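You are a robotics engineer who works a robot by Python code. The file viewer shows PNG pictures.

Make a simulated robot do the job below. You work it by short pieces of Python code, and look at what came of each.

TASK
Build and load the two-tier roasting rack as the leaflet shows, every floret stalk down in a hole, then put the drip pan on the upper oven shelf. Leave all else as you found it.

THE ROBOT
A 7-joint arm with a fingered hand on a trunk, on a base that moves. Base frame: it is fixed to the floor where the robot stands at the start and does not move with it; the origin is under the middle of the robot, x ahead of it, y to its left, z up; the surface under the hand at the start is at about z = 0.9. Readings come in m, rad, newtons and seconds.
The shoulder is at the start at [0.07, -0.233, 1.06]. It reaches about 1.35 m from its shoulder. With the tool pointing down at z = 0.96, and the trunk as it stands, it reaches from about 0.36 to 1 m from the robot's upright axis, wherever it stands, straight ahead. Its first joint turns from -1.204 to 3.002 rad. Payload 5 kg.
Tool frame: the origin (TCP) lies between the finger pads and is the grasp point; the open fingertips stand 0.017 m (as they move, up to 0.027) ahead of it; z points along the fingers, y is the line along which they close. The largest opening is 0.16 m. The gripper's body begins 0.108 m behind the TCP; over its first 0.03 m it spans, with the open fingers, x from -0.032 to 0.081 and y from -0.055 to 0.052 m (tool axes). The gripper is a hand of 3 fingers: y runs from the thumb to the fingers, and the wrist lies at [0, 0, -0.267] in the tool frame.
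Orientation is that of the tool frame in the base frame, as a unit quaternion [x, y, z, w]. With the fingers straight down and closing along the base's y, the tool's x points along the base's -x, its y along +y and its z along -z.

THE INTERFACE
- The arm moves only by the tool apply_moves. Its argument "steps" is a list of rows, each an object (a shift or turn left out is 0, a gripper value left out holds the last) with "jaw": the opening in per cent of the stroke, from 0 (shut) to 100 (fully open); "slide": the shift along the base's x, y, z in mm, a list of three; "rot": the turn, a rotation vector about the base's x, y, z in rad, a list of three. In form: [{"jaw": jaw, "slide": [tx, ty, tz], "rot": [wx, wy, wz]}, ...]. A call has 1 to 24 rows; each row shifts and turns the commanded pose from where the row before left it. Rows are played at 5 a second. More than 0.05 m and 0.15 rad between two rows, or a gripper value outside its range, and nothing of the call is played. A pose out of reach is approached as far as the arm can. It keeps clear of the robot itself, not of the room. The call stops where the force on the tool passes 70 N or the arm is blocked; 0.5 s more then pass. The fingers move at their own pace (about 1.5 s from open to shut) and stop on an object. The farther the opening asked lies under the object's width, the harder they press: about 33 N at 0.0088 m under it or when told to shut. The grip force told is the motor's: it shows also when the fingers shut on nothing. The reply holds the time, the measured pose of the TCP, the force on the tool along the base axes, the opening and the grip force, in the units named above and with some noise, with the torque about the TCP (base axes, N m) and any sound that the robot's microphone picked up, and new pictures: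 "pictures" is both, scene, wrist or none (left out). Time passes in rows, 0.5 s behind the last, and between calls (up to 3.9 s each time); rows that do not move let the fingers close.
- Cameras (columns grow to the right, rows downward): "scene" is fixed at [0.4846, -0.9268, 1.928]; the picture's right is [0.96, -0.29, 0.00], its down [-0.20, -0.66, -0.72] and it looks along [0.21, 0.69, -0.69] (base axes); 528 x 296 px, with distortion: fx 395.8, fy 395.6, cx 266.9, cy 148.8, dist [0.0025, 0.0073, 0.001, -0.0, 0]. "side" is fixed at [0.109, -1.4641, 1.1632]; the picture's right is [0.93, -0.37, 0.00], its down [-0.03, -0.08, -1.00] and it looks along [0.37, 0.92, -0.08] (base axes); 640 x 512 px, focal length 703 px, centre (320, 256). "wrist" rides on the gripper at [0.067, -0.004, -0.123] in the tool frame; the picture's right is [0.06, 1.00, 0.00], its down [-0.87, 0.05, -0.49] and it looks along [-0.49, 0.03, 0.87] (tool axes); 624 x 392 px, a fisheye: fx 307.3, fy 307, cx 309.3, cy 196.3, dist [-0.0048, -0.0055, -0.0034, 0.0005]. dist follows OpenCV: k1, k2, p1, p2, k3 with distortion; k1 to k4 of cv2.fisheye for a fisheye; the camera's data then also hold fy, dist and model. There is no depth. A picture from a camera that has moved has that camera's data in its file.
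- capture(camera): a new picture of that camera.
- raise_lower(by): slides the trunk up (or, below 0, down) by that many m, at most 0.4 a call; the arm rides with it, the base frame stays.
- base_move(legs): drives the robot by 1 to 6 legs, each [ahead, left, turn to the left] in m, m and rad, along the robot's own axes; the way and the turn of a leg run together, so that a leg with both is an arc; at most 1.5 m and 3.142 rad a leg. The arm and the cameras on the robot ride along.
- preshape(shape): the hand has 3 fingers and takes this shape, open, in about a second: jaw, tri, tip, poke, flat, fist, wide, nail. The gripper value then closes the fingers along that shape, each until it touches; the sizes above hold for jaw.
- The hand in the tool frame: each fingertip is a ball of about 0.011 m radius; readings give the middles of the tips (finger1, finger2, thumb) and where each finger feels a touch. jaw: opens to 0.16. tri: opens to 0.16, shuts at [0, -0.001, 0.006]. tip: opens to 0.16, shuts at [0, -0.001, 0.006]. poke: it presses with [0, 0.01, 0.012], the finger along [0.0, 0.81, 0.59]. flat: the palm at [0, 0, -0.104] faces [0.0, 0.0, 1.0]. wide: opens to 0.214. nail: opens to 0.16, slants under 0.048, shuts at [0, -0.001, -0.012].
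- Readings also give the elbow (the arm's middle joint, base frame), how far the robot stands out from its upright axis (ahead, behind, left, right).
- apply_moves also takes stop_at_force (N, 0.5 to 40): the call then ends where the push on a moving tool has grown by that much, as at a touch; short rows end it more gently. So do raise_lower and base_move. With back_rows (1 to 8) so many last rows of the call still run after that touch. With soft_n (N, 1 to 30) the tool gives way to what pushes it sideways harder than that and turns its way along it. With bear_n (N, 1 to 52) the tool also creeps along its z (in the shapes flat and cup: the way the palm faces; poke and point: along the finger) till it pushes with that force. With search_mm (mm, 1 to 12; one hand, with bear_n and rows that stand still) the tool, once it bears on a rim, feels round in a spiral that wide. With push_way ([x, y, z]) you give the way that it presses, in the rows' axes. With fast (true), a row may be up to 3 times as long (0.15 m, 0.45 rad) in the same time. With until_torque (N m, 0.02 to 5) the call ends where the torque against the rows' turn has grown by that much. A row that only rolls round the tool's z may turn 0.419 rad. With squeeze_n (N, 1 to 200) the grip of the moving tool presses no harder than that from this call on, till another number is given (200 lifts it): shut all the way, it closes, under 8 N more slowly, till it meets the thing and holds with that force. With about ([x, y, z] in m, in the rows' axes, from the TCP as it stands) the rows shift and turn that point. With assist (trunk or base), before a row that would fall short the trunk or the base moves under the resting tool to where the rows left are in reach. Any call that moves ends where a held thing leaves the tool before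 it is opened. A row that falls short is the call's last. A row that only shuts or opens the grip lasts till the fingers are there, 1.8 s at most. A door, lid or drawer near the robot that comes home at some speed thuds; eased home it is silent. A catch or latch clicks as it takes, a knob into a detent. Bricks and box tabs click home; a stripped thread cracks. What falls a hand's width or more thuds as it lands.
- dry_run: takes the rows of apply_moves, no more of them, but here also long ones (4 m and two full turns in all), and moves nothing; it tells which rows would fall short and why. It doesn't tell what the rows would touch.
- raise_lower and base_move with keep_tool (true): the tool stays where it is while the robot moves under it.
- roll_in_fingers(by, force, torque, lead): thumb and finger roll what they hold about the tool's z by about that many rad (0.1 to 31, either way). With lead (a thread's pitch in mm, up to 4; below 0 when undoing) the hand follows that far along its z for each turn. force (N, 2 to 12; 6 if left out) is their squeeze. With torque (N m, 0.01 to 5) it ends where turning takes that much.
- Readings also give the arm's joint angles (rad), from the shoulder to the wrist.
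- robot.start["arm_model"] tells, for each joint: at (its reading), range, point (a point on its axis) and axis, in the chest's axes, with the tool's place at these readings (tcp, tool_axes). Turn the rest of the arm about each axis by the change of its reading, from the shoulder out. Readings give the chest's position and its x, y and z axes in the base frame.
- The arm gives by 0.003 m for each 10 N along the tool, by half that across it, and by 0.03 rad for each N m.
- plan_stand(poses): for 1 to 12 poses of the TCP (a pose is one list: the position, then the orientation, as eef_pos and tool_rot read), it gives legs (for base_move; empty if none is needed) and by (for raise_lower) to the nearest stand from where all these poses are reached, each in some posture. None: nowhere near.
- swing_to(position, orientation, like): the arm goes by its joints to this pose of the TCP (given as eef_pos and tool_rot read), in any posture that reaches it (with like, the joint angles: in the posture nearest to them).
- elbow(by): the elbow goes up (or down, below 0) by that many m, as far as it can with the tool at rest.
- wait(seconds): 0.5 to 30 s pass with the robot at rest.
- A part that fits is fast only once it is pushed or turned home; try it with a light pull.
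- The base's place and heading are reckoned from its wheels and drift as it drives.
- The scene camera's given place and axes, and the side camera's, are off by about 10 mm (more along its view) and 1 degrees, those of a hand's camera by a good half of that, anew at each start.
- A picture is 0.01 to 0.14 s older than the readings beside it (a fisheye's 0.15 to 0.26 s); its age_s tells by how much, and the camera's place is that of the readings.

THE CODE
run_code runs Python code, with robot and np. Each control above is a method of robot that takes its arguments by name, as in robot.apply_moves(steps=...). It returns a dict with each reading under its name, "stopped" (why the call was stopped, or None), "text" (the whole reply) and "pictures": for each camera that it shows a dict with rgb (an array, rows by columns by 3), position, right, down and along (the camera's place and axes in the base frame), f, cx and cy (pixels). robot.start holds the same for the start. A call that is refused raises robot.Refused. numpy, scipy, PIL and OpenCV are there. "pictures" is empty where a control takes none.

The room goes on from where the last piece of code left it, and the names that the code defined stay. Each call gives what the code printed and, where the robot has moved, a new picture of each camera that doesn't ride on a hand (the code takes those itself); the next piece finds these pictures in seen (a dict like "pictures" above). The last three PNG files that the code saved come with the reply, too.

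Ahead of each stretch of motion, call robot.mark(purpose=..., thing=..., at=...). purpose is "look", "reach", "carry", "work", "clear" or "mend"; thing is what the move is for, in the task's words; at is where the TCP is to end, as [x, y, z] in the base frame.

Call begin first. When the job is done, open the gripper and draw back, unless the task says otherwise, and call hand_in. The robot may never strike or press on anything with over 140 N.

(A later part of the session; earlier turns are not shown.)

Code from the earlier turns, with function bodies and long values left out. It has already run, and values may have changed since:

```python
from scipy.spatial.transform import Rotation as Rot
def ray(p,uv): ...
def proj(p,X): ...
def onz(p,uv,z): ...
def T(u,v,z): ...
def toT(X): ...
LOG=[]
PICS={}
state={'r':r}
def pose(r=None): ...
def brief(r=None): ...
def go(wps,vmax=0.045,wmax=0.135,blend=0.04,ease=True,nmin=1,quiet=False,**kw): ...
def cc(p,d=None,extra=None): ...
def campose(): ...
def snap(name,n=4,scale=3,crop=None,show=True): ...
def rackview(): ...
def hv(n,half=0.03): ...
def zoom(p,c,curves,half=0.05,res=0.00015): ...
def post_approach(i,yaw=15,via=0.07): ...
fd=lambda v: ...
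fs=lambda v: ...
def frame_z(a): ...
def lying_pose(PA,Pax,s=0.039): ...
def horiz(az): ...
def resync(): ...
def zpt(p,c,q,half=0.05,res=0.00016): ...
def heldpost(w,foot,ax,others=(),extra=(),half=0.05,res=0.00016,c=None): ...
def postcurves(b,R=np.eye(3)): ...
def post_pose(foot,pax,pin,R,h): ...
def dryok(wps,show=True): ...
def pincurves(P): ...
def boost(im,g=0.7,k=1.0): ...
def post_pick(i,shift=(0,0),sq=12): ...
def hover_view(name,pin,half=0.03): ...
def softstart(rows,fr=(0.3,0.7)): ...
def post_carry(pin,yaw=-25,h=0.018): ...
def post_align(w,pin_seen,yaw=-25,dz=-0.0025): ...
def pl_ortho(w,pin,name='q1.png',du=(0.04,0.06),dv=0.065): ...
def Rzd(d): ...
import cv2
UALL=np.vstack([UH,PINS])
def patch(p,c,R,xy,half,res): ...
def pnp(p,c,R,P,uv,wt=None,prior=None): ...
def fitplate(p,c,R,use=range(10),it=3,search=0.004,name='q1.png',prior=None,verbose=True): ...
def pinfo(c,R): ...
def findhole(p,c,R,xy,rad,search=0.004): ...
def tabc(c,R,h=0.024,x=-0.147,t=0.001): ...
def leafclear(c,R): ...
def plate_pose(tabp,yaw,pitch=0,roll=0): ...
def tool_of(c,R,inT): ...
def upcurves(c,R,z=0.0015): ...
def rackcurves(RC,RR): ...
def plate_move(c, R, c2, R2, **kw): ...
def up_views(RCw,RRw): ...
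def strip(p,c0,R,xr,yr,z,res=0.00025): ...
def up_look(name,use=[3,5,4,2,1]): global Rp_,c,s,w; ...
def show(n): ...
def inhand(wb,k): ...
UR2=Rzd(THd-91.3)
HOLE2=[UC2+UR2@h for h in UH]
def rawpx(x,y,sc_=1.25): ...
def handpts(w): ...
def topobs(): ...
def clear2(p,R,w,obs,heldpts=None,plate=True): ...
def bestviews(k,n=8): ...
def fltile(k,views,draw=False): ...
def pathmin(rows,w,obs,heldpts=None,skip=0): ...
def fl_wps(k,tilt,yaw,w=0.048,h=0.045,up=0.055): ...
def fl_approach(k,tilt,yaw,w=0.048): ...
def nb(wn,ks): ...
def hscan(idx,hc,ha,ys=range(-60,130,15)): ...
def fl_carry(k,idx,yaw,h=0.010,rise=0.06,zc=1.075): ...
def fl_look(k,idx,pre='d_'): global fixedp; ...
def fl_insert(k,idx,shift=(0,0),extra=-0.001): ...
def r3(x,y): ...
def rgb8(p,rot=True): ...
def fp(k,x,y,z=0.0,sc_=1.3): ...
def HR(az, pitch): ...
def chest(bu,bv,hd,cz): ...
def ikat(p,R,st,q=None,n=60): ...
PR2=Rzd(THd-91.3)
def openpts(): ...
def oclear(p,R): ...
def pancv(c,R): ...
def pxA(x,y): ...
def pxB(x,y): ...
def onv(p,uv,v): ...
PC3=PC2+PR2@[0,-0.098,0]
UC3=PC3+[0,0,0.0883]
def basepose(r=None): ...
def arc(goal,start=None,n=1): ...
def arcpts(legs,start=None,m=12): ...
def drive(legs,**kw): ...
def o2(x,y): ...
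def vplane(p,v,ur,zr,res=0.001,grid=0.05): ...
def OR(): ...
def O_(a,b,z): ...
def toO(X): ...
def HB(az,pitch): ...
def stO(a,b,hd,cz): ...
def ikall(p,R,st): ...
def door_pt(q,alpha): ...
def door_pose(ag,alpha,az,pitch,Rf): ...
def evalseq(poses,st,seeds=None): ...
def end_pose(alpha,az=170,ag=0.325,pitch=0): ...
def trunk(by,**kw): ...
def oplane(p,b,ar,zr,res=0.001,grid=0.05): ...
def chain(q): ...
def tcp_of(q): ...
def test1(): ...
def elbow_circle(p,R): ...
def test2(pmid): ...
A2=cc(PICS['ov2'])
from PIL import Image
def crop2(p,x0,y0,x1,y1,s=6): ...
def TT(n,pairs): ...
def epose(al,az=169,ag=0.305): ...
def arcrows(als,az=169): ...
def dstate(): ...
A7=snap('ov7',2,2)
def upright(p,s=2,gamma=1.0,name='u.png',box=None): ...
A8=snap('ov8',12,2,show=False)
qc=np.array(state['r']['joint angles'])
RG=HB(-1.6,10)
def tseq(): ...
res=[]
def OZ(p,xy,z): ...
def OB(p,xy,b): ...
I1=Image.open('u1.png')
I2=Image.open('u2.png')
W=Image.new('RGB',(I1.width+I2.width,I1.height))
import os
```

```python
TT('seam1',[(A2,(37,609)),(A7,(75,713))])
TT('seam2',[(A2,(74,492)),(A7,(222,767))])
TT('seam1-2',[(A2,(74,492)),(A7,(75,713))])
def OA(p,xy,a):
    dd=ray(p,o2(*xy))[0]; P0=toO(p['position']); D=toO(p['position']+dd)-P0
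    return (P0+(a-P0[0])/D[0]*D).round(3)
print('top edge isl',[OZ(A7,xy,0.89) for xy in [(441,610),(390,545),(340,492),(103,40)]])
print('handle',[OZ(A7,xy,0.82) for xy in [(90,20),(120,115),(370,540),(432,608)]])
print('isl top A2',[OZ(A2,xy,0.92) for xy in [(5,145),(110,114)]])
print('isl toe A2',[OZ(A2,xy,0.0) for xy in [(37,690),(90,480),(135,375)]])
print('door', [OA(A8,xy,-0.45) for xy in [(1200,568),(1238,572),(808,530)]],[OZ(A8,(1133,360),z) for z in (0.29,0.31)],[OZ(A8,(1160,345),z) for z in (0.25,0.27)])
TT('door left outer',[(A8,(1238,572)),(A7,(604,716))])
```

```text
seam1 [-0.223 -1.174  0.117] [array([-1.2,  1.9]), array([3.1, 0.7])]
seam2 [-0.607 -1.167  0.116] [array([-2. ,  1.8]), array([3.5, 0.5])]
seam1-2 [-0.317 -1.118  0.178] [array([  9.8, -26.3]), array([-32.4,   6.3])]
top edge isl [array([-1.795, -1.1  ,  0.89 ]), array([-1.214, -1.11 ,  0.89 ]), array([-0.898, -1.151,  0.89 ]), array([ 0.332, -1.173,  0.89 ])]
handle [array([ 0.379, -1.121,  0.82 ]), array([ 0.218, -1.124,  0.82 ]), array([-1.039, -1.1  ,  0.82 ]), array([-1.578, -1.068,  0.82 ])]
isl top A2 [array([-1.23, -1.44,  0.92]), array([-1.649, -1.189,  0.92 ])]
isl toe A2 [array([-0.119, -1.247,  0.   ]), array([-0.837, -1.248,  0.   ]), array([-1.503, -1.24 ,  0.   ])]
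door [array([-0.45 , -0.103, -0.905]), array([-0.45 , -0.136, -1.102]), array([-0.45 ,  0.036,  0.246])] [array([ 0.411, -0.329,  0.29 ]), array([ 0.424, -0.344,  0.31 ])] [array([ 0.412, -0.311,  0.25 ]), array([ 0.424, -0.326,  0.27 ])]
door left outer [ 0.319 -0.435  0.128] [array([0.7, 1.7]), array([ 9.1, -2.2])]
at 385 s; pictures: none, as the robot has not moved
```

```python
for st in [(-0.28,0.30,-38,1.42),(-0.28,0.30,-30,1.42),(-0.28,0.25,-35,1.42),(-0.30,0.34,-40,1.42)]:
    b=evalseq(tseq(),st,[qc]); print(st,round(b[0],2),b[1][1].round(2),b[2][0][3].round(2),b[2][1][3].round(2))
PG=T(0.485,-0.28,0.945)
robot.mark(purpose='reach',thing='drip pan',at=[float(x) for x in PG])
r=trunk(0.375); brief(r)
A9=snap('ov9',10,2)
upright(A9,6,0.45,'u.png',(720,90,1200,560))
```

```text
(-0.28, 0.3, -38, 1.42) 0.78 [ 0.67  0.52 -1.26  1.42  0.51  0.11  0.88] [-0.4  -0.35  1.05] [-0.27 -0.32  1.03]
(-0.28, 0.3, -30, 1.42) 0.72 [ 0.61  0.67 -1.23  1.49  0.6   0.07  0.91] [-0.38 -0.38  1.08] [-0.25 -0.35  1.05]
(-0.28, 0.25, -35, 1.42) 0.7 [ 0.62  0.55 -1.26  1.5   0.57  0.05  0.83] [-0.39 -0.4   1.05] [-0.26 -0.37  1.03]
(-0.3, 0.34, -40, 1.42) 0.87 [ 0.72  0.47 -1.26  1.3   0.47  0.18  0.93] [-0.41 -0.31  1.05] [-0.27 -0.28  1.04]
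chest [-0.4195, 0.2036, 1.4212] stopped None t 389.8
t 389.8 uvz [-0.706  0.84   0.958] F [1.4, -0.3, -0.2] M [0.0, -0.04, 0.0] open 0.1137 grip 0.1 q [0.257, 1.016, -1.368, 2.215, 0.956, -0.204, 0.489]
at 390 s; pictures: scene, side, ov9.png, u.png
```

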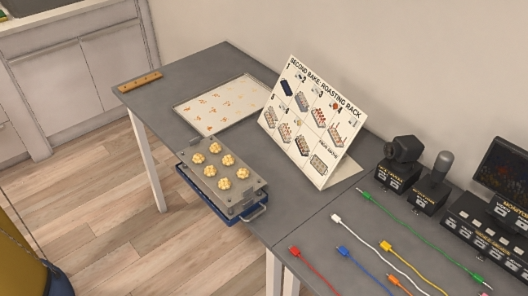

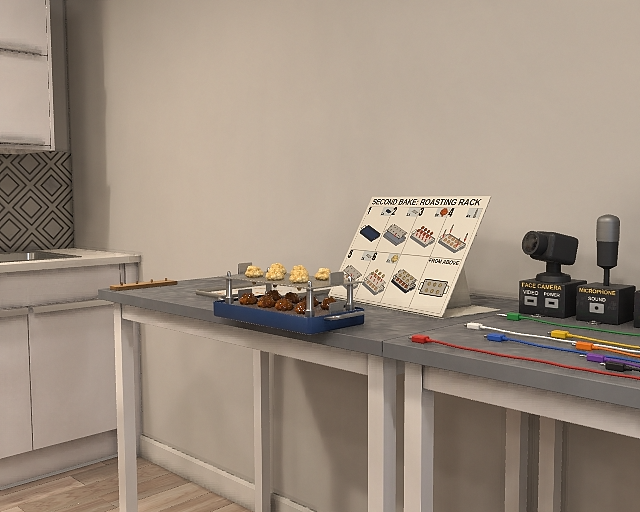

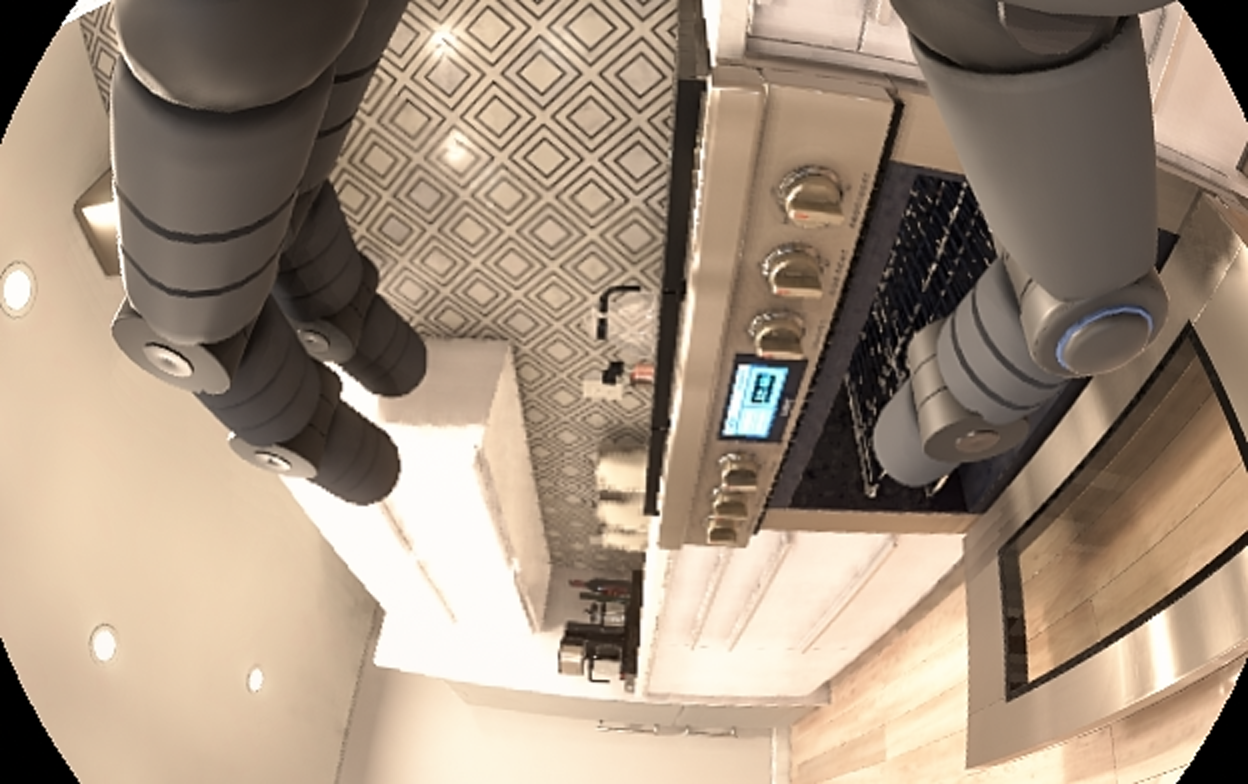

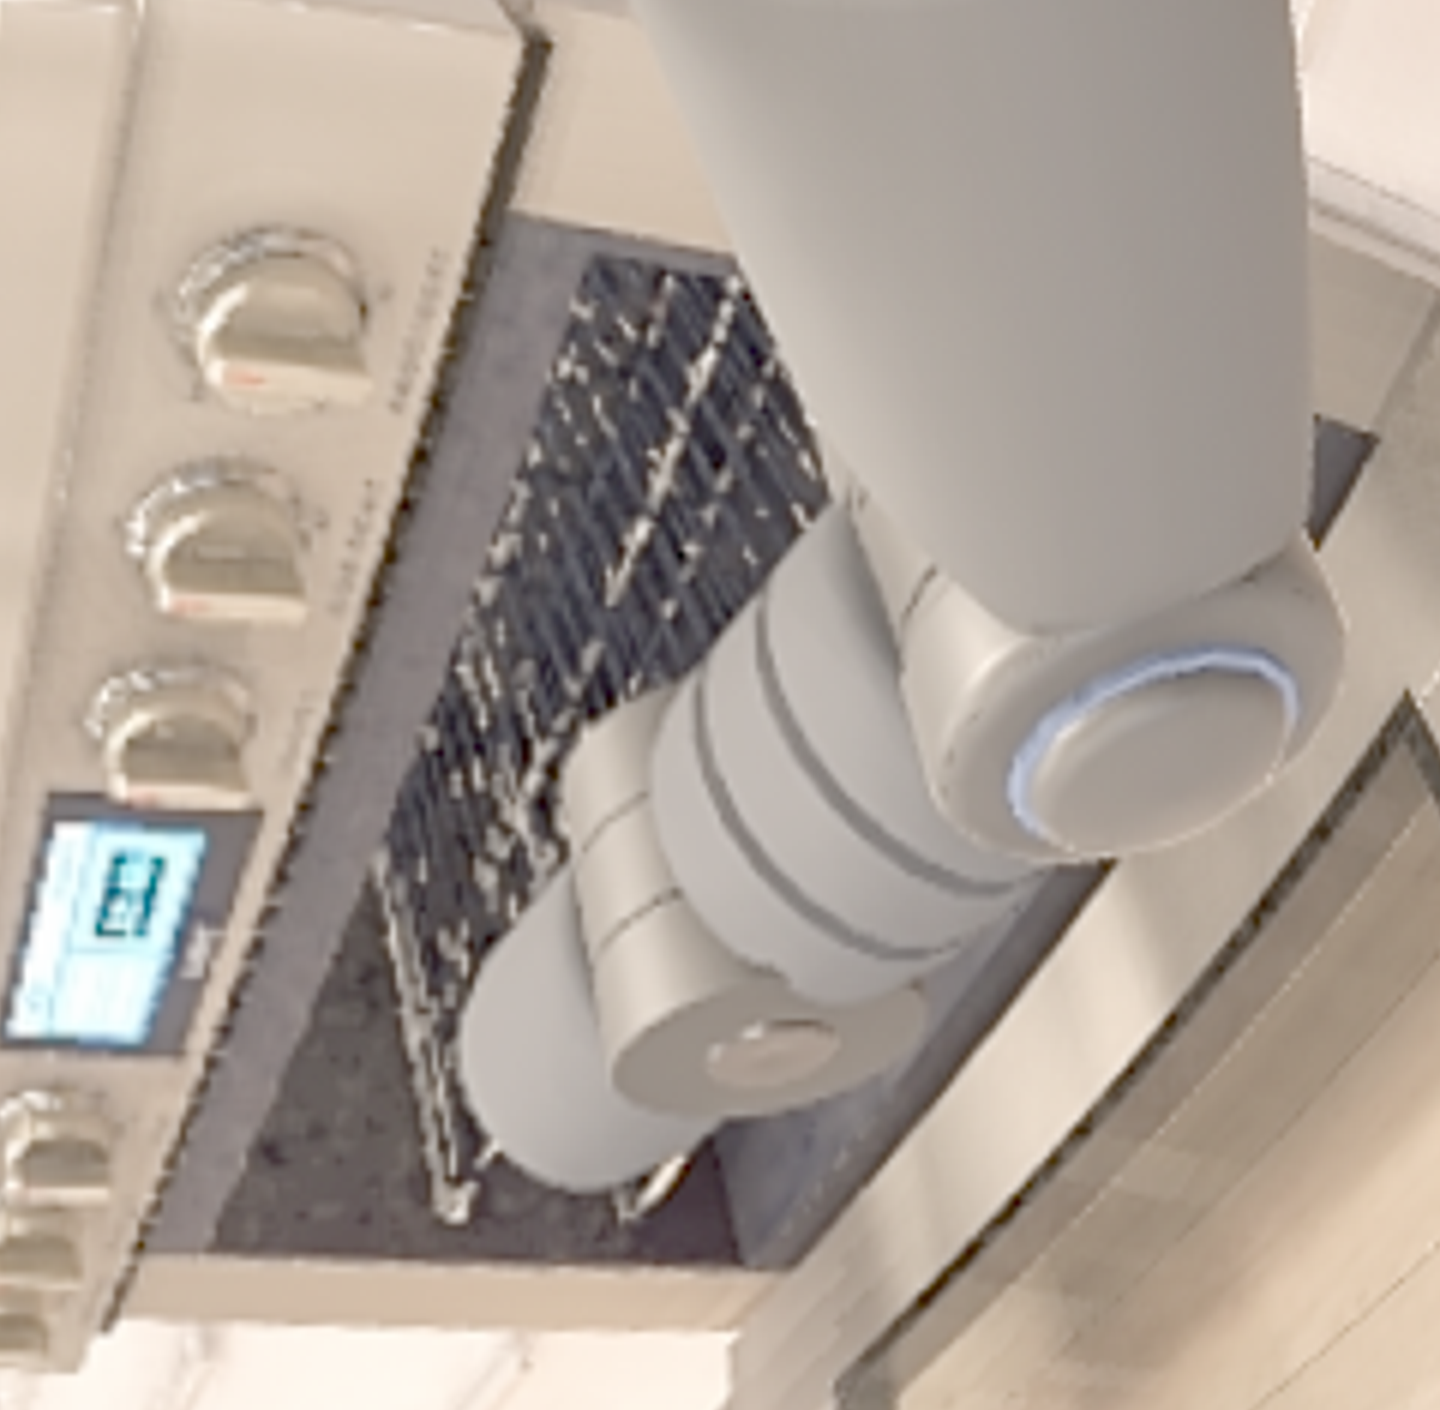

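```python
c8=lambda X,Y_:(520+(X+0.5)/3-0.5,90+(Y_+0.5)/3-0.5)
c9=lambda X,Y_:(720+(X+0.5)/3-0.5,90+(Y_+0.5)/3-0.5)
LM={}
for n,a8,a9 in [('lintelR',(198,148),(590,255)),('lintelL',(236,1215),(212,1252)),('frameBL',(905,1262),(785,1268)),('frameBR',(1345,265),(1380,437)),('upL',(515,1198),(452,1215)),('loL',(722,1195),(628,1212)),('upR',(668,185),(735,283)),('floorL',(858,1252),(742,1262))]:
    LM[n]=TT(n,[(A8,c8(*a8)),(A9,c9(*a9))])
for n,a8,a9 in [('dispTR',(459,341),(736,354)),('dispBR',(524,339),(807,360)),('dispBL',(539,424),(780,442)),('panelBL',(563,533),(747,547)),('doorwinHL',(829,549),(998,552))]:
    LM[n]=TT(n,[(A8,a8),(A9,a9)])
print(OA(A9,(968,768),-0.45),OZ(A9,(968,768),0.33))
```

```text
lintelR [0.311 0.061 0.67 ] [array([ 0. , -0.1]), array([-0. ,  0.1])]
lintelL [-0.403  0.06   0.666] [array([ 0., -0.]), array([-0.,  0.])]
frameBL [-0.407  0.059  0.228] [array([-0. ,  0.3]), array([ 0. , -0.3])]
frameBR [0.332 0.035 0.245] [array([-0.1,  0.4]), array([ 0.1, -0.3])]
upL [-0.415  0.1    0.487] [array([-0. ,  0.8]), array([ 0. , -0.8])]
loL [-0.409  0.106  0.35 ] [array([-0. ,  0.2]), array([ 0. , -0.2])]
upR [0.197 0.297 0.468] [array([-0. ,  0.3]), array([ 0. , -0.3])]
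floorL [-0.419  0.072  0.257] [array([-0. ,  0.1]), array([ 0. , -0.1])]
dispTR [0.034 0.02  0.846] [array([-0.1,  1.5]), array([ 0.1, -1.5])]
dispBR [0.045 0.014 0.752] [array([ 0. , -0.1]), array([-0. ,  0.1])]
dispBL [-0.141  0.018  0.749] [array([ 0. , -0.1]), array([-0. ,  0.1])]
panelBL [-0.501  0.02   0.735] [array([ 0. , -0.3]), array([-0. ,  0.3])]
doorwinHL [-0.372 -0.05   0.234] [array([ 0.1, -1. ]), array([-0. ,  0.9])]
[-0.45  -0.467  0.331] [-0.452 -0.467  0.33 ]
at 390 s; pictures: none, as the robot has not moved
```

```python
bp=basepose(); print(bp)
legs=arc((-0.285,0.30,bp[2]-178.5))
print(legs)
assert legs[0][2]<0
r=drive(legs); print(basepose()); brief(r)
B0=snap('pn0',4,2)
```

```text
[ -0.302   0.346 146.01 ]
[[-0.044937323537599175, -0.061185338160693895, -3.115412714809878]]
base [ -0.286   0.305 -29.43 ] stopped None t 397.3
[ -0.286   0.305 -29.43 ]
t 397.3 uvz [ 0.157 -0.158  0.958] F [0.8, -0.3, 0.1] M [-0.01, -0.01, 0.02] open 0.1137 grip 0.1 q [0.257, 1.018, -1.368, 2.215, 0.955, -0.206, 0.492] 
    ['cut short: leg 1']
at 397 s; pictures: scene, side, pn0.png
```

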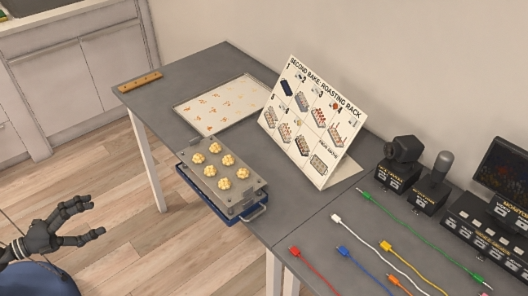

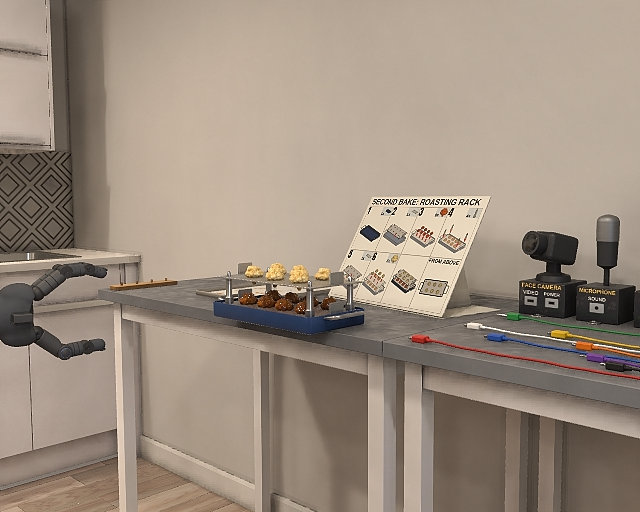

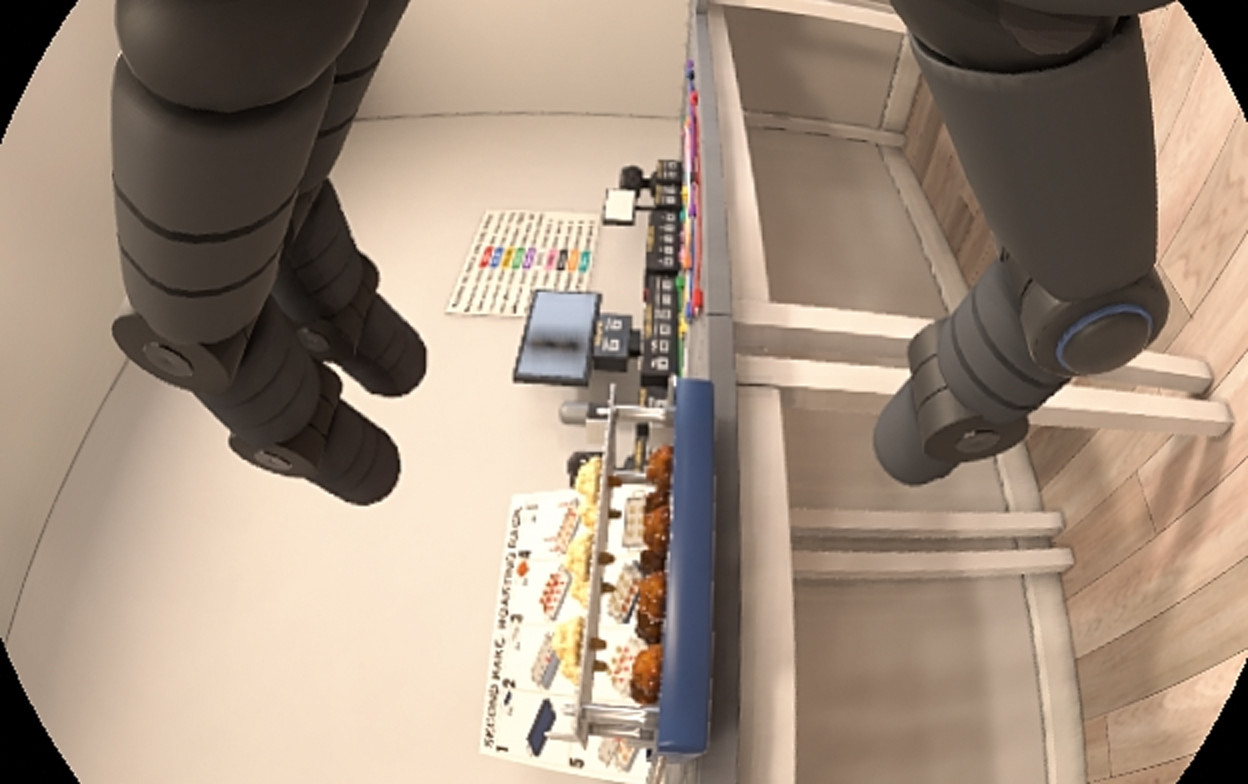

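```python
print(state['r']['text'][-500:])
show('pancv'); show('upcurves'); show('zoom')
print(PC3,UC3,PR2.round(3),UR2.round(3))
print(HOLE2 if 'HOLE2' in globals() else None)
```

```text
7
grip_force: 0.1
shape: jaw
fingertips: [[0.0149, 0.0689, 0.0065], [-0.015, 0.0684, 0.0074], [-0.0002, -0.0699, 0.0046]]
joint angles: [0.257, 1.018, -1.368, 2.215, 0.955, -0.206, 0.492]
elbow: [-0.2923, -0.5453, 1.1106]
trunk travel left (down, up): [-0.812, 0.128]
robot x, y, heading: [-0.384, 0.1641, -0.1]
stands out: [0.639, 0.28, 0.28, 0.782]
chest position: [-0.3794, 0.1522, 1.4227]
chest axes: [[0.9948, -0.1016, -0.0019], [0.1017, 0.9948, 0.0051], [0.0013, -0.0053, 1.0]]
cut short: leg 1
== pancv (c, R)
    dense rect c, R 0.157 0.082 0.032 call5 call1 dense rect c, R 0.157 0.082 0.0 call5 call1 l2 return_va
== upcurves (c, R, z=0.0015)
    c, R 0 0 z l3 @ + ->t
    dense rect t, R 0.15 0.075 call4 call1 l1 zip UALL np r_ 0.0095 l1 6 * 0.005 l1 4 * t2 [] call2 get_iter h r_ swap l0 swap get_iter for_iter:to L2 unpack_se ->h, r_ circ t, R h @ + R, r_ call3 list_appe jump_back:to L1 end_for pop_top swap ->r_ ->h + (-1, 1) get_iter sx swap l0 swap get_iter for_iter:to L4 ->sx dense rect c, R sx 0.147 * 0 0 l3 @ + R 0.001 0.02 0.024 call5 call1 list_appe jump_back:to L3 end_for pop_top swap ->sx + return_va
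    swap pop_top
    swap ->r_ ->h reraise
    swap pop_top
    swap ->sx reraise
== zoom (p, c, curves, half=0.05, res=0.00015)
    kind p call1 'wrist' compare_o:== ->wr
    view p, c half, res wr to_bool pop_jump_:to L1 p 'down' [] jump_forw:to L2 p 'down' [] unary_neg ('up',) call5 unpack_se ->im, to3 ->to2
    curves get_iter for_iter:to L4 ->q cv2 polylines|self im, to2 q call1 16 * astype|self np int32 call1 l1 False (0, 255, 0) 1 cv2 LINE_AA 4 call7 pop_top jump_back:to L3 end_for pop_top
    im return_va
[ 0.608 -0.04   0.901] [ 0.608 -0.04   0.989] [[ 0.381  0.925  0.   ]
 [-0.925  0.381 -0.   ]
 [-0.     0.     1.   ]] [[ 0.381  0.925  0.   ]
 [-0.925  0.381 -0.   ]
 [-0.     0.     1.   ]]
[array([0.703, 0.08 , 0.989]), array([0.637, 0.053, 0.989]), array([0.732, 0.011, 0.989]), array([ 0.665, -0.017,  0.989]), array([ 0.76 , -0.059,  0.989]), array([ 0.694, -0.086,  0.989])]
at 397 s; pictures: none, as the robot has not moved
```

```python
def overlay(p,curves,name,s=4,box=None,gamma=1.0,rot90=True,col=(0,255,0)):
    im=(rgb8(p).astype(float)/255)**gamma*255
    im=cv2.resize(im.astype(np.uint8),None,fx=s,fy=s,interpolation=cv2.INTER_CUBIC)
    for q_ in curves:
        uv=proj(p,np.asarray(q_)); xy=np.c_[(623-uv[:,0]+0.5)*s-0.5,(391-uv[:,1]+0.5)*s-0.5]
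        cv2.polylines(im,[(xy*16).astype(np.int32)],False,col,1,cv2.LINE_AA,4)
    I=Image.fromarray(im)
    if box: I=I.crop([int(v*s/2) for v in box])
    if rot90: I=I.transpose(Image.ROTATE_270)
    if name: I.save(name)
    return I
import cv2
tedge=np.array([T(0.510,v,0.901) for v in np.linspace(-0.6,0,40)])
overlay(B0,pancv(PC3,PR2)+upcurves(UC3,UR2)+[tedge],'o.png',7,(520,330,780,784));
```

```text
at 397 s; pictures: o.png
```

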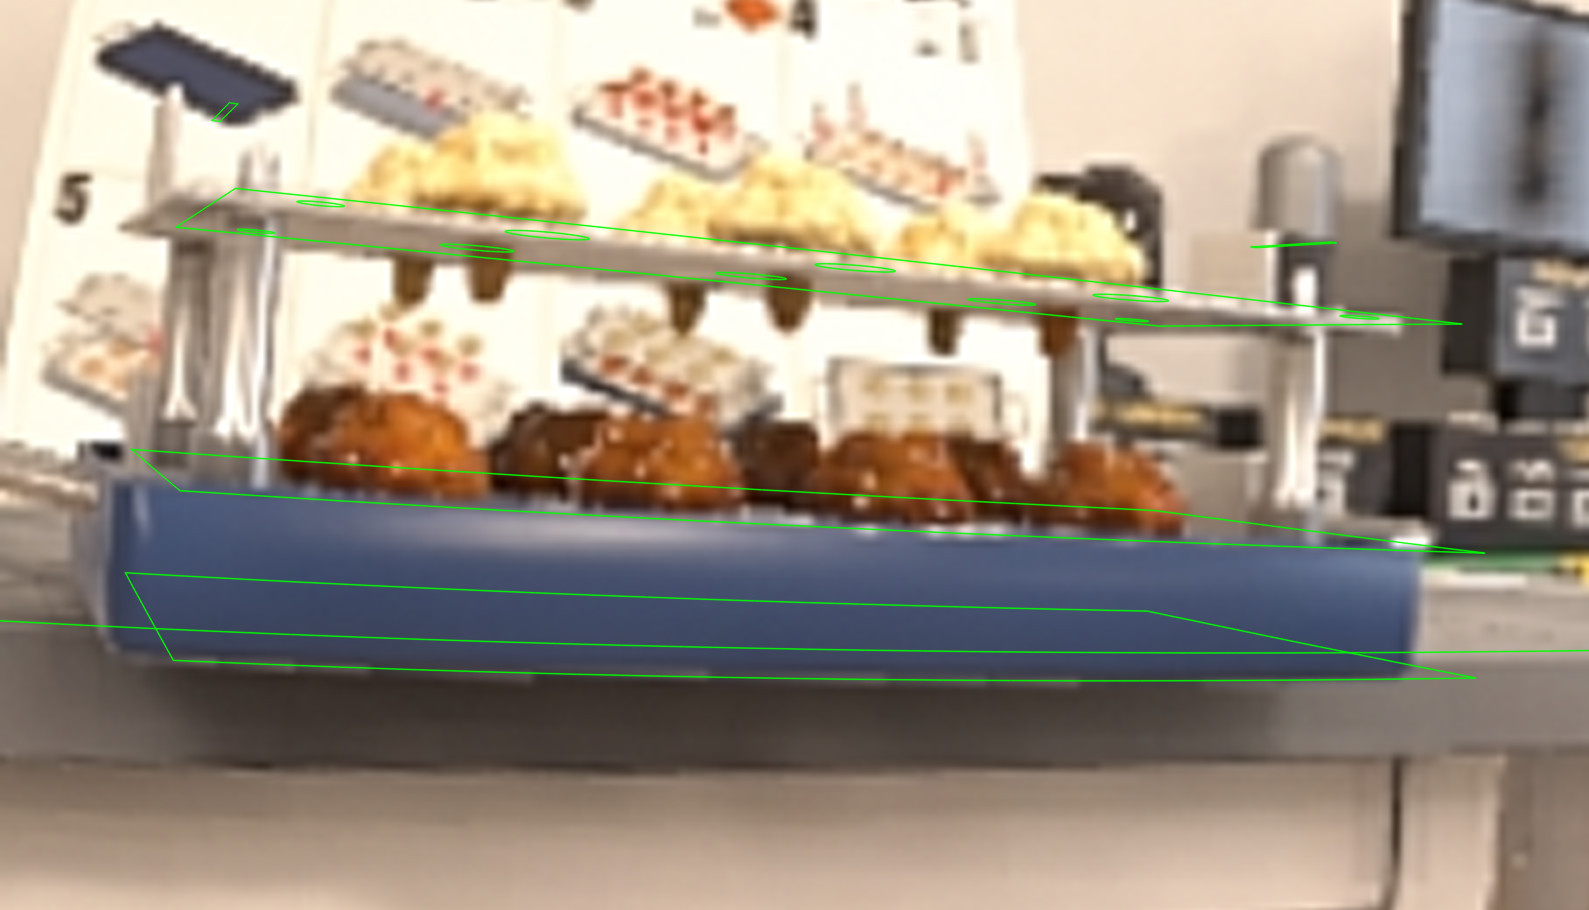

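```python
from scipy.optimize import least_squares
print(np.array(UALL).round(4))
def unrot(X,Y_,box,s):
    Hc=int(box[3]*s/2)-int(box[1]*s/2)
    xc=Y_+int(box[0]*s/2); yc=Hc-1-X+int(box[1]*s/2)
    return np.array([623-((xc+0.5)/s-0.5),391-((yc+0.5)/s-0.5)])
bx=(520,330,780,784)
UA=np.array(UALL)
def hole(sx,sy,post=False):
    c=UA[6:] if post else UA[:6]
    tgt=np.array([sx*0.2,sy*0.1]) if sx else np.array([0,sy*0.03])
    return c[np.argmin(np.linalg.norm(c[:,:2]-tgt,axis=1))].copy()
# rack frame: x to the robot's right, y away; origin at the upper plate's middle
obs0=[(hole(-1,-1)+[0,0,-0.022],(488,300),0.3),(hole(0,-1)+[0,0,-0.022],(789,328),0.3),(hole(1,-1)+[0,0,-0.022],(1058,352),0.3),
      (hole(-1,1)+[0,0,-0.022],(411,303),0.3),(hole(0,1)+[0,0,-0.022],(684,330),0.3),(hole(1,1)+[0,0,-0.022],(944,352),0.3),
      (hole(-1,-1,1)+[0,0,-0.02],(246,300),0.0),(hole(1,-1,1)+[0,0,-0.02],(1298,400),0.0),(hole(-1,1,1)+[0,0,-0.02],(184,310),0.0),
      (np.array([0.15,-0.075,0]),(1407,320),1),(np.array([-0.15,0.075,0]),(122,228),1)]
def rackfit(views,x0=(0,0,0,0)):
    def mdl(x):
        return UC3+T(x[0],x[1],x[2])-T(0,0,0), Rot.from_rotvec([0,0,x[3]]).as_matrix()@UR2
    def res_(x):
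        c,R=mdl(x); out=[]
        for p,ob,box,s in views:
            for h,xy,wv in ob:
                e=proj(p,c+R@h)[0]-unrot(*xy,box,s); out+= [e[1],e[0]*(1 if wv==1 else 0.0)]
        return np.r_[out,x[3]*30]
    o=least_squares(res_,x0,x_scale=0.01); print(o.x.round(4),o.fun.round(1))
    return mdl(o.x)
UC4,UR4=rackfit([(B0,obs0,bx,7)])
print(toT(UC4))
PC4=UC4+UR4@UR2.T@(PC3-UC3)
overlay(B0,pancv(PC4,UR4)+upcurves(UC4,UR4),'o.png',7,bx);
```

```text
[[-0.075  0.036  0.   ]
 [-0.075 -0.036  0.   ]
 [ 0.     0.036  0.   ]
 [ 0.    -0.036  0.   ]
 [ 0.075  0.036  0.   ]
 [ 0.075 -0.036  0.   ]
 [-0.13   0.058  0.   ]
 [-0.13  -0.058  0.   ]
 [ 0.13   0.058  0.   ]
 [ 0.13  -0.058  0.   ]]
[0.004 0.014 0.001 0.019] [-1.5 -0.  -0.1 -0.   1.2 -0.   0.  -0.   0.4 -0.  -0.6 -0.   0.5 -0.  -0.1  0.   1.   0.  -0.2 -0.4 -0.5  0.4  0.6]
[ 0.545 -0.267  0.99 ]
at 397 s; pictures: o.png
```

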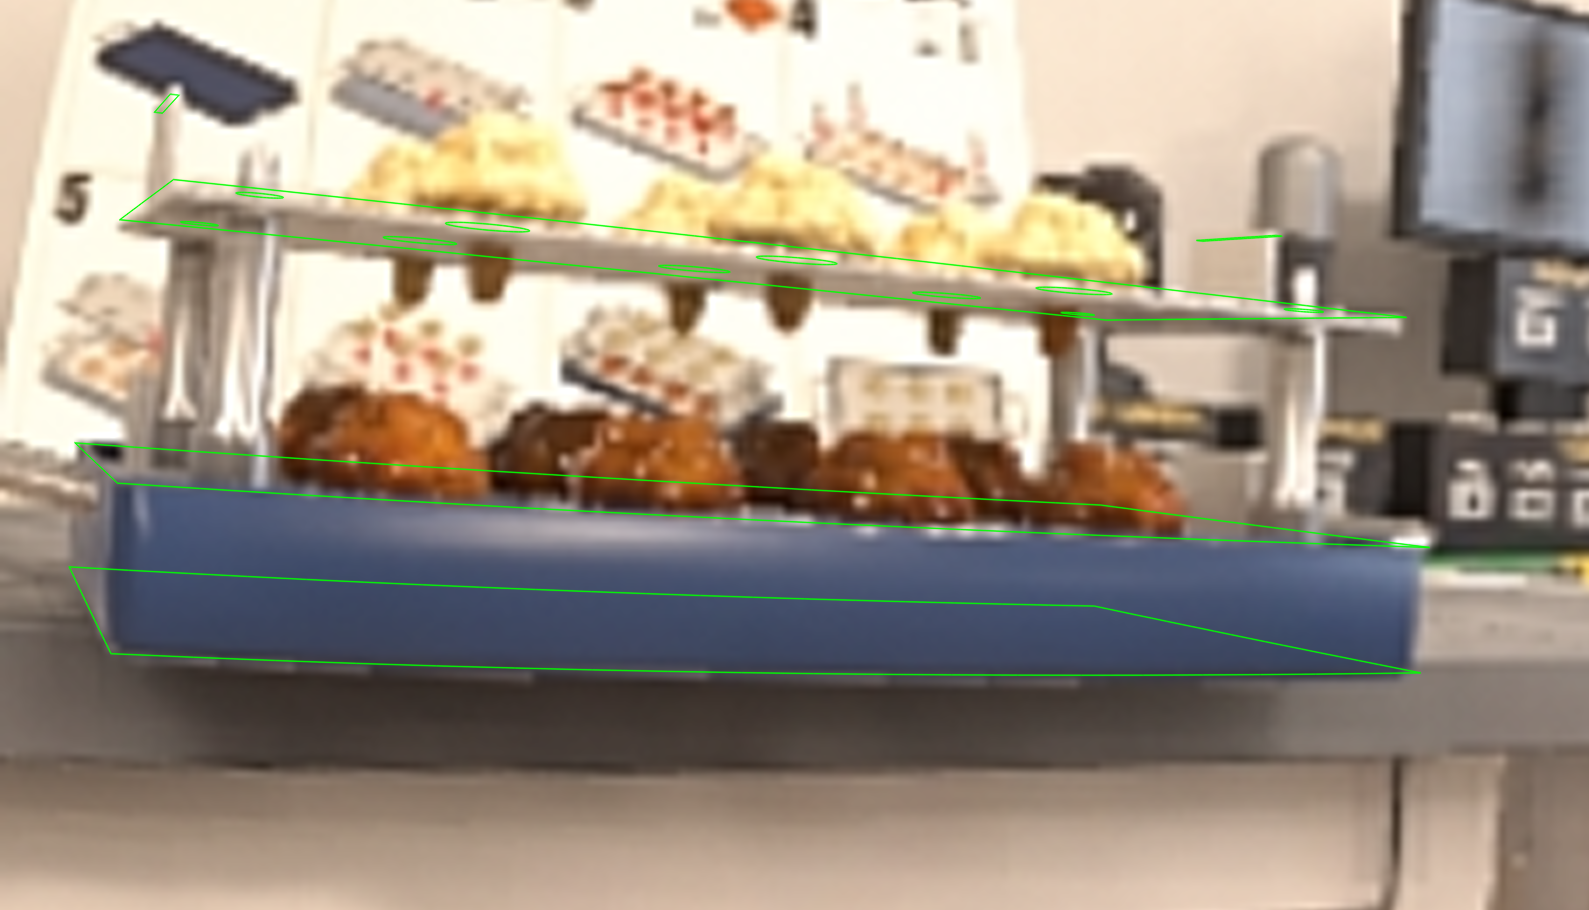

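```python
def pangrasp(UC,UR,pitch=10.3):
    yv=toT(UR[:,1]); az=np.degrees(np.arctan2(yv[1],yv[0]))
    return UC+UR@np.array([0,-0.0612,0.043-0.0883]), HB(az,pitch), az
PG,RG,azg=pangrasp(UC4,UR4); print(toT(PG),azg)
ppre=PG-UR4[:,1]*0.085
print(dryok([(ppre,RG,0.116),(PG,RG,0.116),(PG+[0,0,0.05],RG,0.116)]))
robot.mark(purpose='reach',thing='drip pan',at=[float(x) for x in PG])
r=go([(ppre,RG,0.116)],vmax=0.04)
B1=snap('pn1',5,2,show=False)
bx1=(330,150,1030,784)
overlay(B1,pancv(PC4,UR4)+upcurves(UC4,UR4),'o.png',4,bx1);
```

```text
[ 0.484 -0.267  0.945] -0.21751382681737108
True
t 399.4 uvz [ 0.4   -0.267  0.944] F [0.4, -0.7, 0.3] M [-0.03, -0.01, -0.03] open 0.114 grip 0.1 q [0.557, 0.787, -1.276, 1.646, 0.681, 0.073, 0.885] 
    ["joints allow a turn about the tool's z of: [2.967, -4.189]"]
    err mm [ 1.6 -0.6 -1.1] deg [-0.07 -0.21  0.21] rows 8
at 399 s; pictures: scene, side, o.png
```

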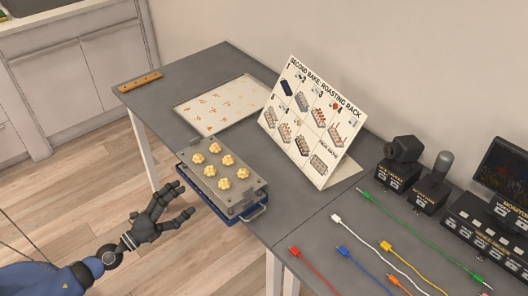

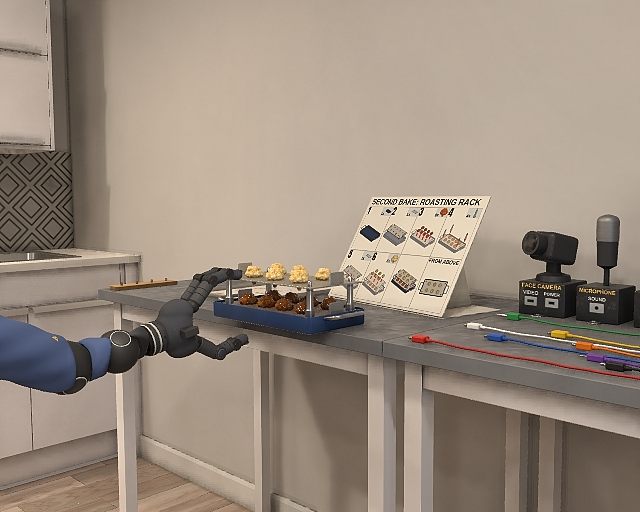

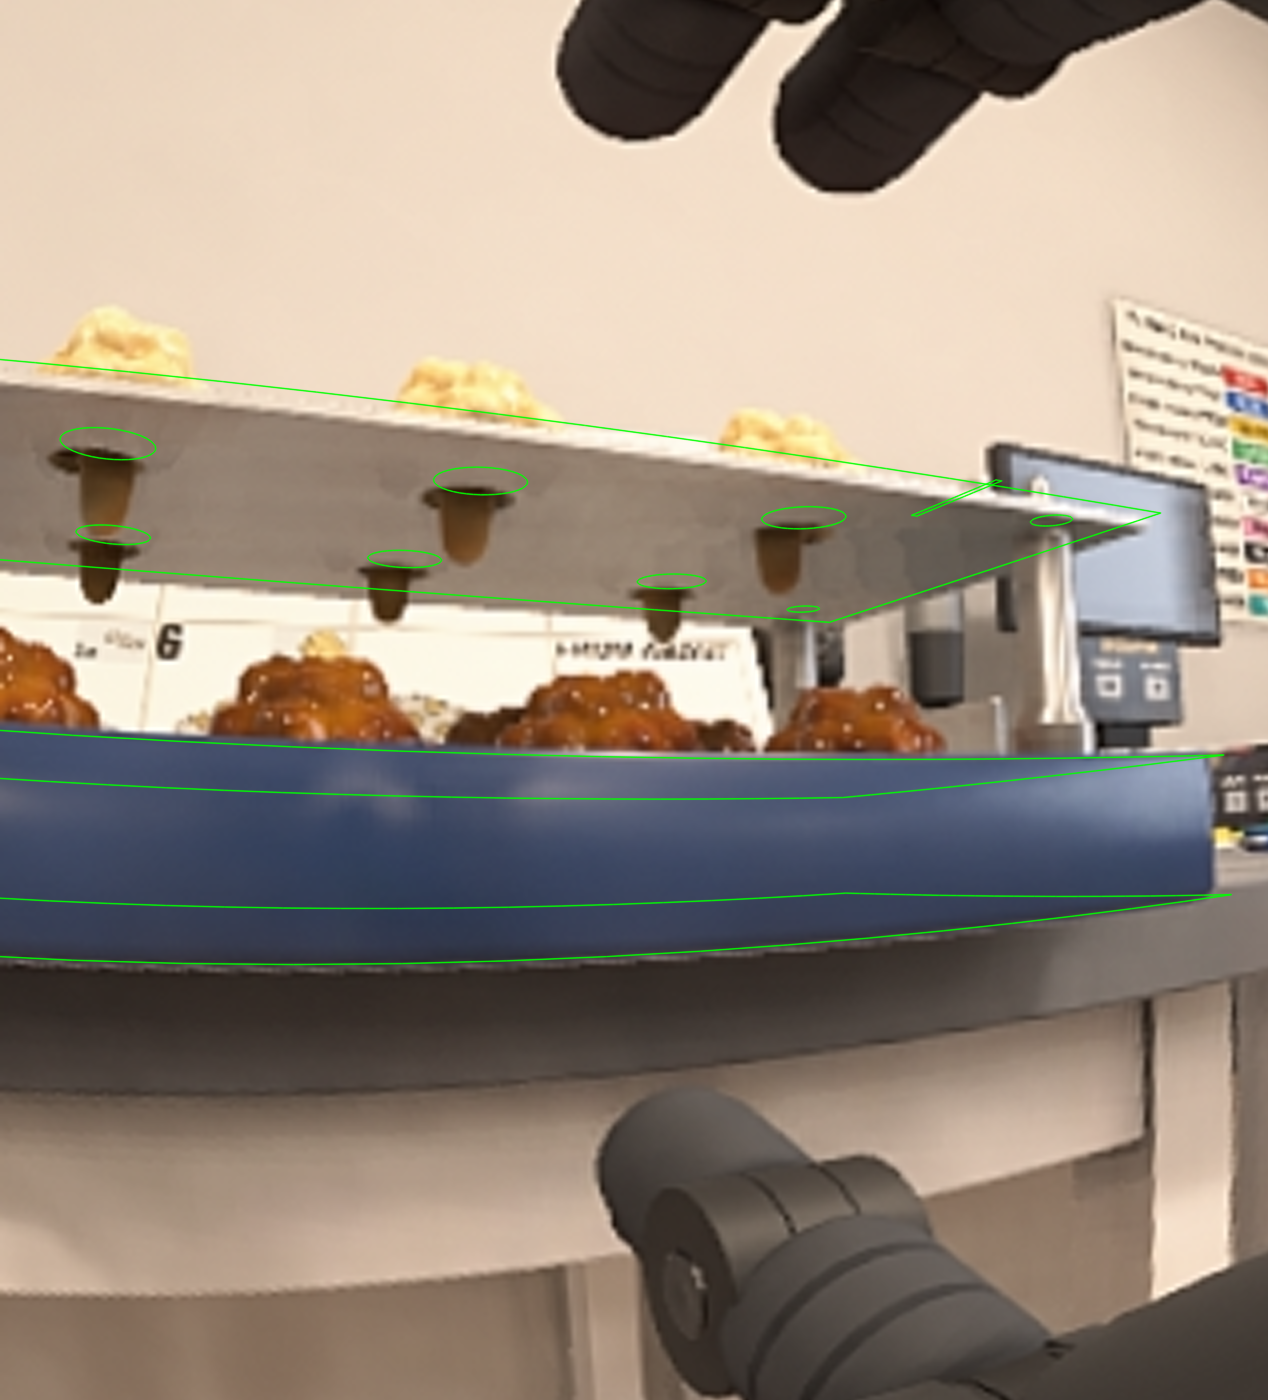

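```python
dn=np.array([0,0,-0.0015])
obs1=[(hole(-1,-1)+dn,(98,461),1),(hole(0,-1)+dn,(469,498),1),(hole(1,-1)+dn,(795,532),1),(hole(-1,1)+dn,(105,548),1),(hole(0,1)+dn,(393,571),1),(hole(1,1)+dn,(661,593),1),
      (np.array([0.15,-0.075,0]),(1148,523),1),(hole(1,-1,1)+[0,0,-0.025],(1046,620),0)]
UC5,UR5=rackfit([(B0,obs0[6:],bx,7),(B1,obs1,bx1,4)])
print(toT(UC5))
UC5b,UR5b=rackfit([(B1,obs1,bx1,4)]); print(toT(UC5b))
PC5=UC5+UR5@UR2.T@(PC3-UC3)
overlay(B1,pancv(PC5,UR5)+upcurves(UC5,UR5,-0.0015),'o.png',4,bx1);
print(toT(campose()[0]),toT(pose()[0]),toT(state['cmd'][0]))
```

```text
[0.006 0.015 0.001 0.023] [-0.5 -0.  -1.5  0.   0.   0.  -1.6 -0.4 -1.4  0.4  0.2 -0.1  0.4  0.1 -0.3 -0.1  0.1  0.   0.8 -0.2  0.4 -0.   0.5  0.5  0.7 -0.   0.7]
[ 0.547 -0.266  0.99 ]
[0.006 0.016 0.001 0.025] [ 0.  -0.1  0.2  0.1 -0.7 -0.2 -0.2  0.   0.4 -0.2  0.  -0.1  0.   0.4  0.3 -0.   0.8]
[ 0.547 -0.266  0.99 ]
[ 0.4   -0.268  0.944] [ 0.4   -0.267  0.944] [ 0.399 -0.267  0.945]
at 399 s; pictures: o.png
```

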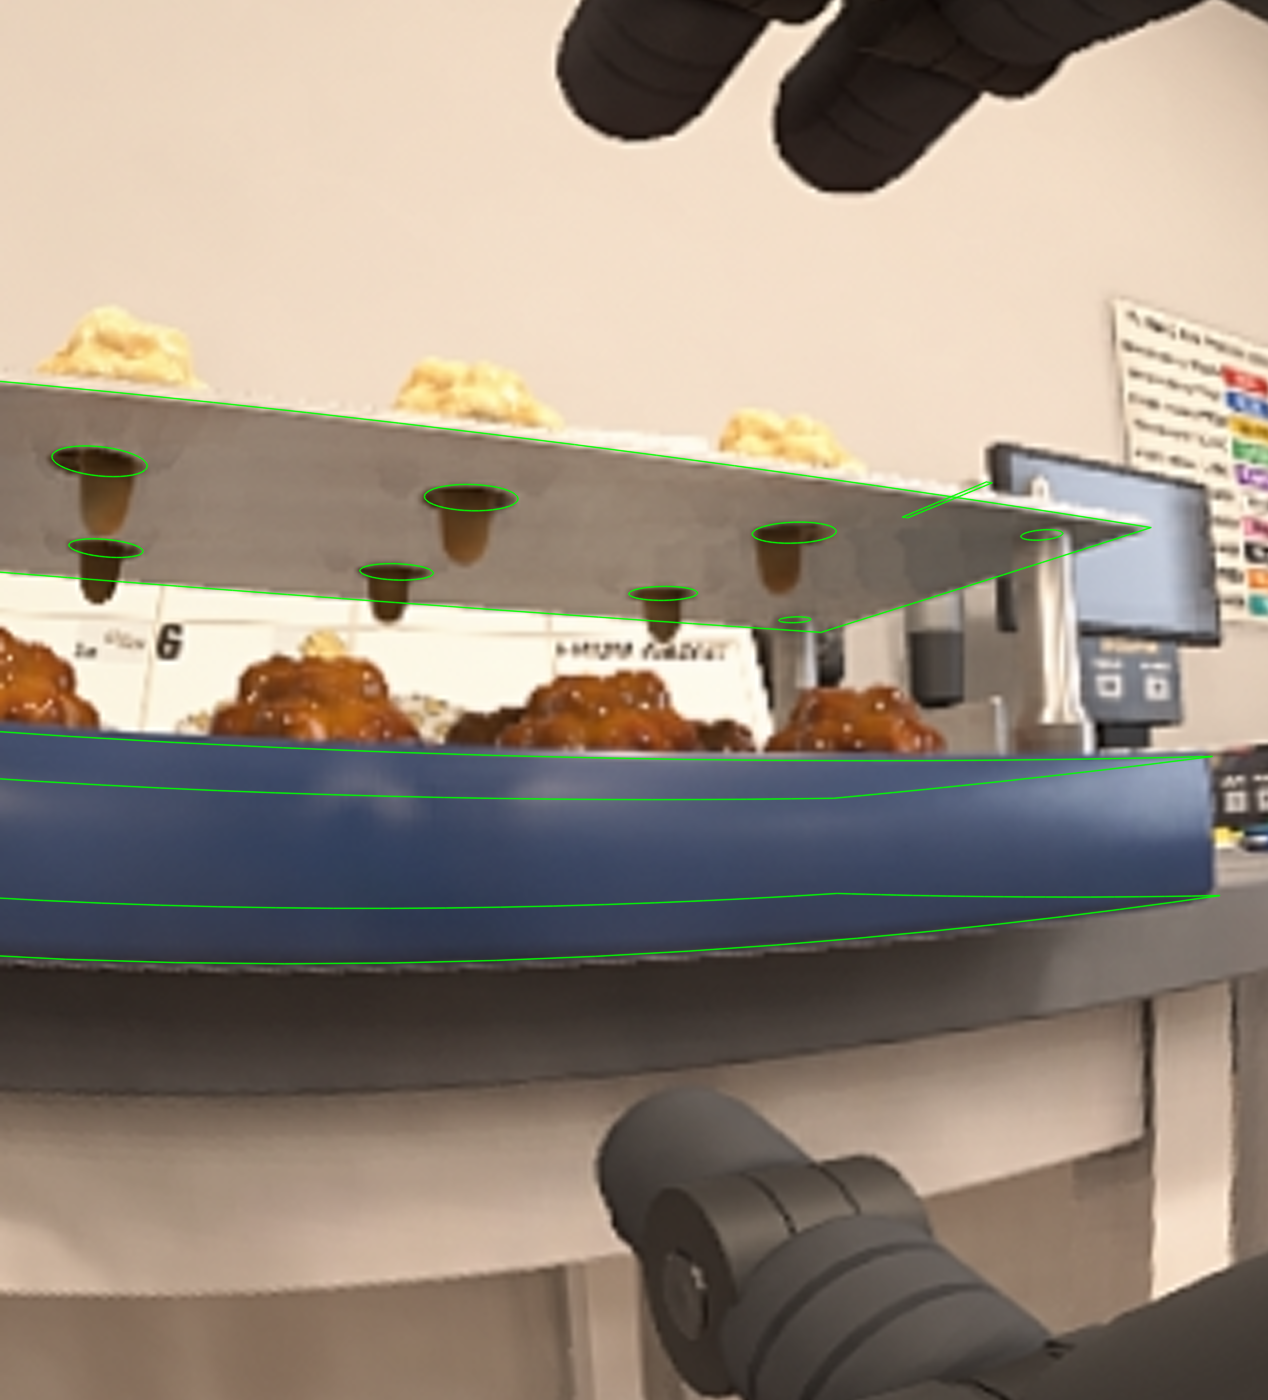

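```python
PG,RG,azg=pangrasp(UC5,UR5); PG=PG+np.array([0,0,0.001])
off=state['cmd'][0]-campose()[0]; print(toT(off))
r=go([(PG+off*0.8,RG,0.114)],vmax=0.022)
B2=snap('pn2',4,2,show=False)
pc_,Rc_=campose()
for tp in r['fingertips']: print((UR5.T@(pc_+Rc_@np.array(tp)-UC5)*1000).round(1))
bx2=(200,0,1150,784)
overlay(B2,pancv(PC5,UR5)+upcurves(UC5,UR5,-0.0015),'o.png',3,bx2);
```

```text
[-0.002  0.001  0.   ]
t 401.0 uvz [ 0.483 -0.265  0.946] F [-0.4, 0.5, -1.1] M [-0.05, 0.0, -0.01] open 0.1155 grip 0.1 q [0.634, 0.67, -1.265, 1.508, 0.62, 0.068, 0.906] 
    ["joints allow a turn about the tool's z of: [2.967, -4.363]"]
    err mm [-1.1  0.4  0.7] deg [ 0.02  0.05 -0.26] rows 6
[-15.5 -66.7  24. ]
[ 14.8 -67.1  25.3]
[   0.2  -45.3 -109.5]
at 401 s; pictures: scene, side, o.png
```

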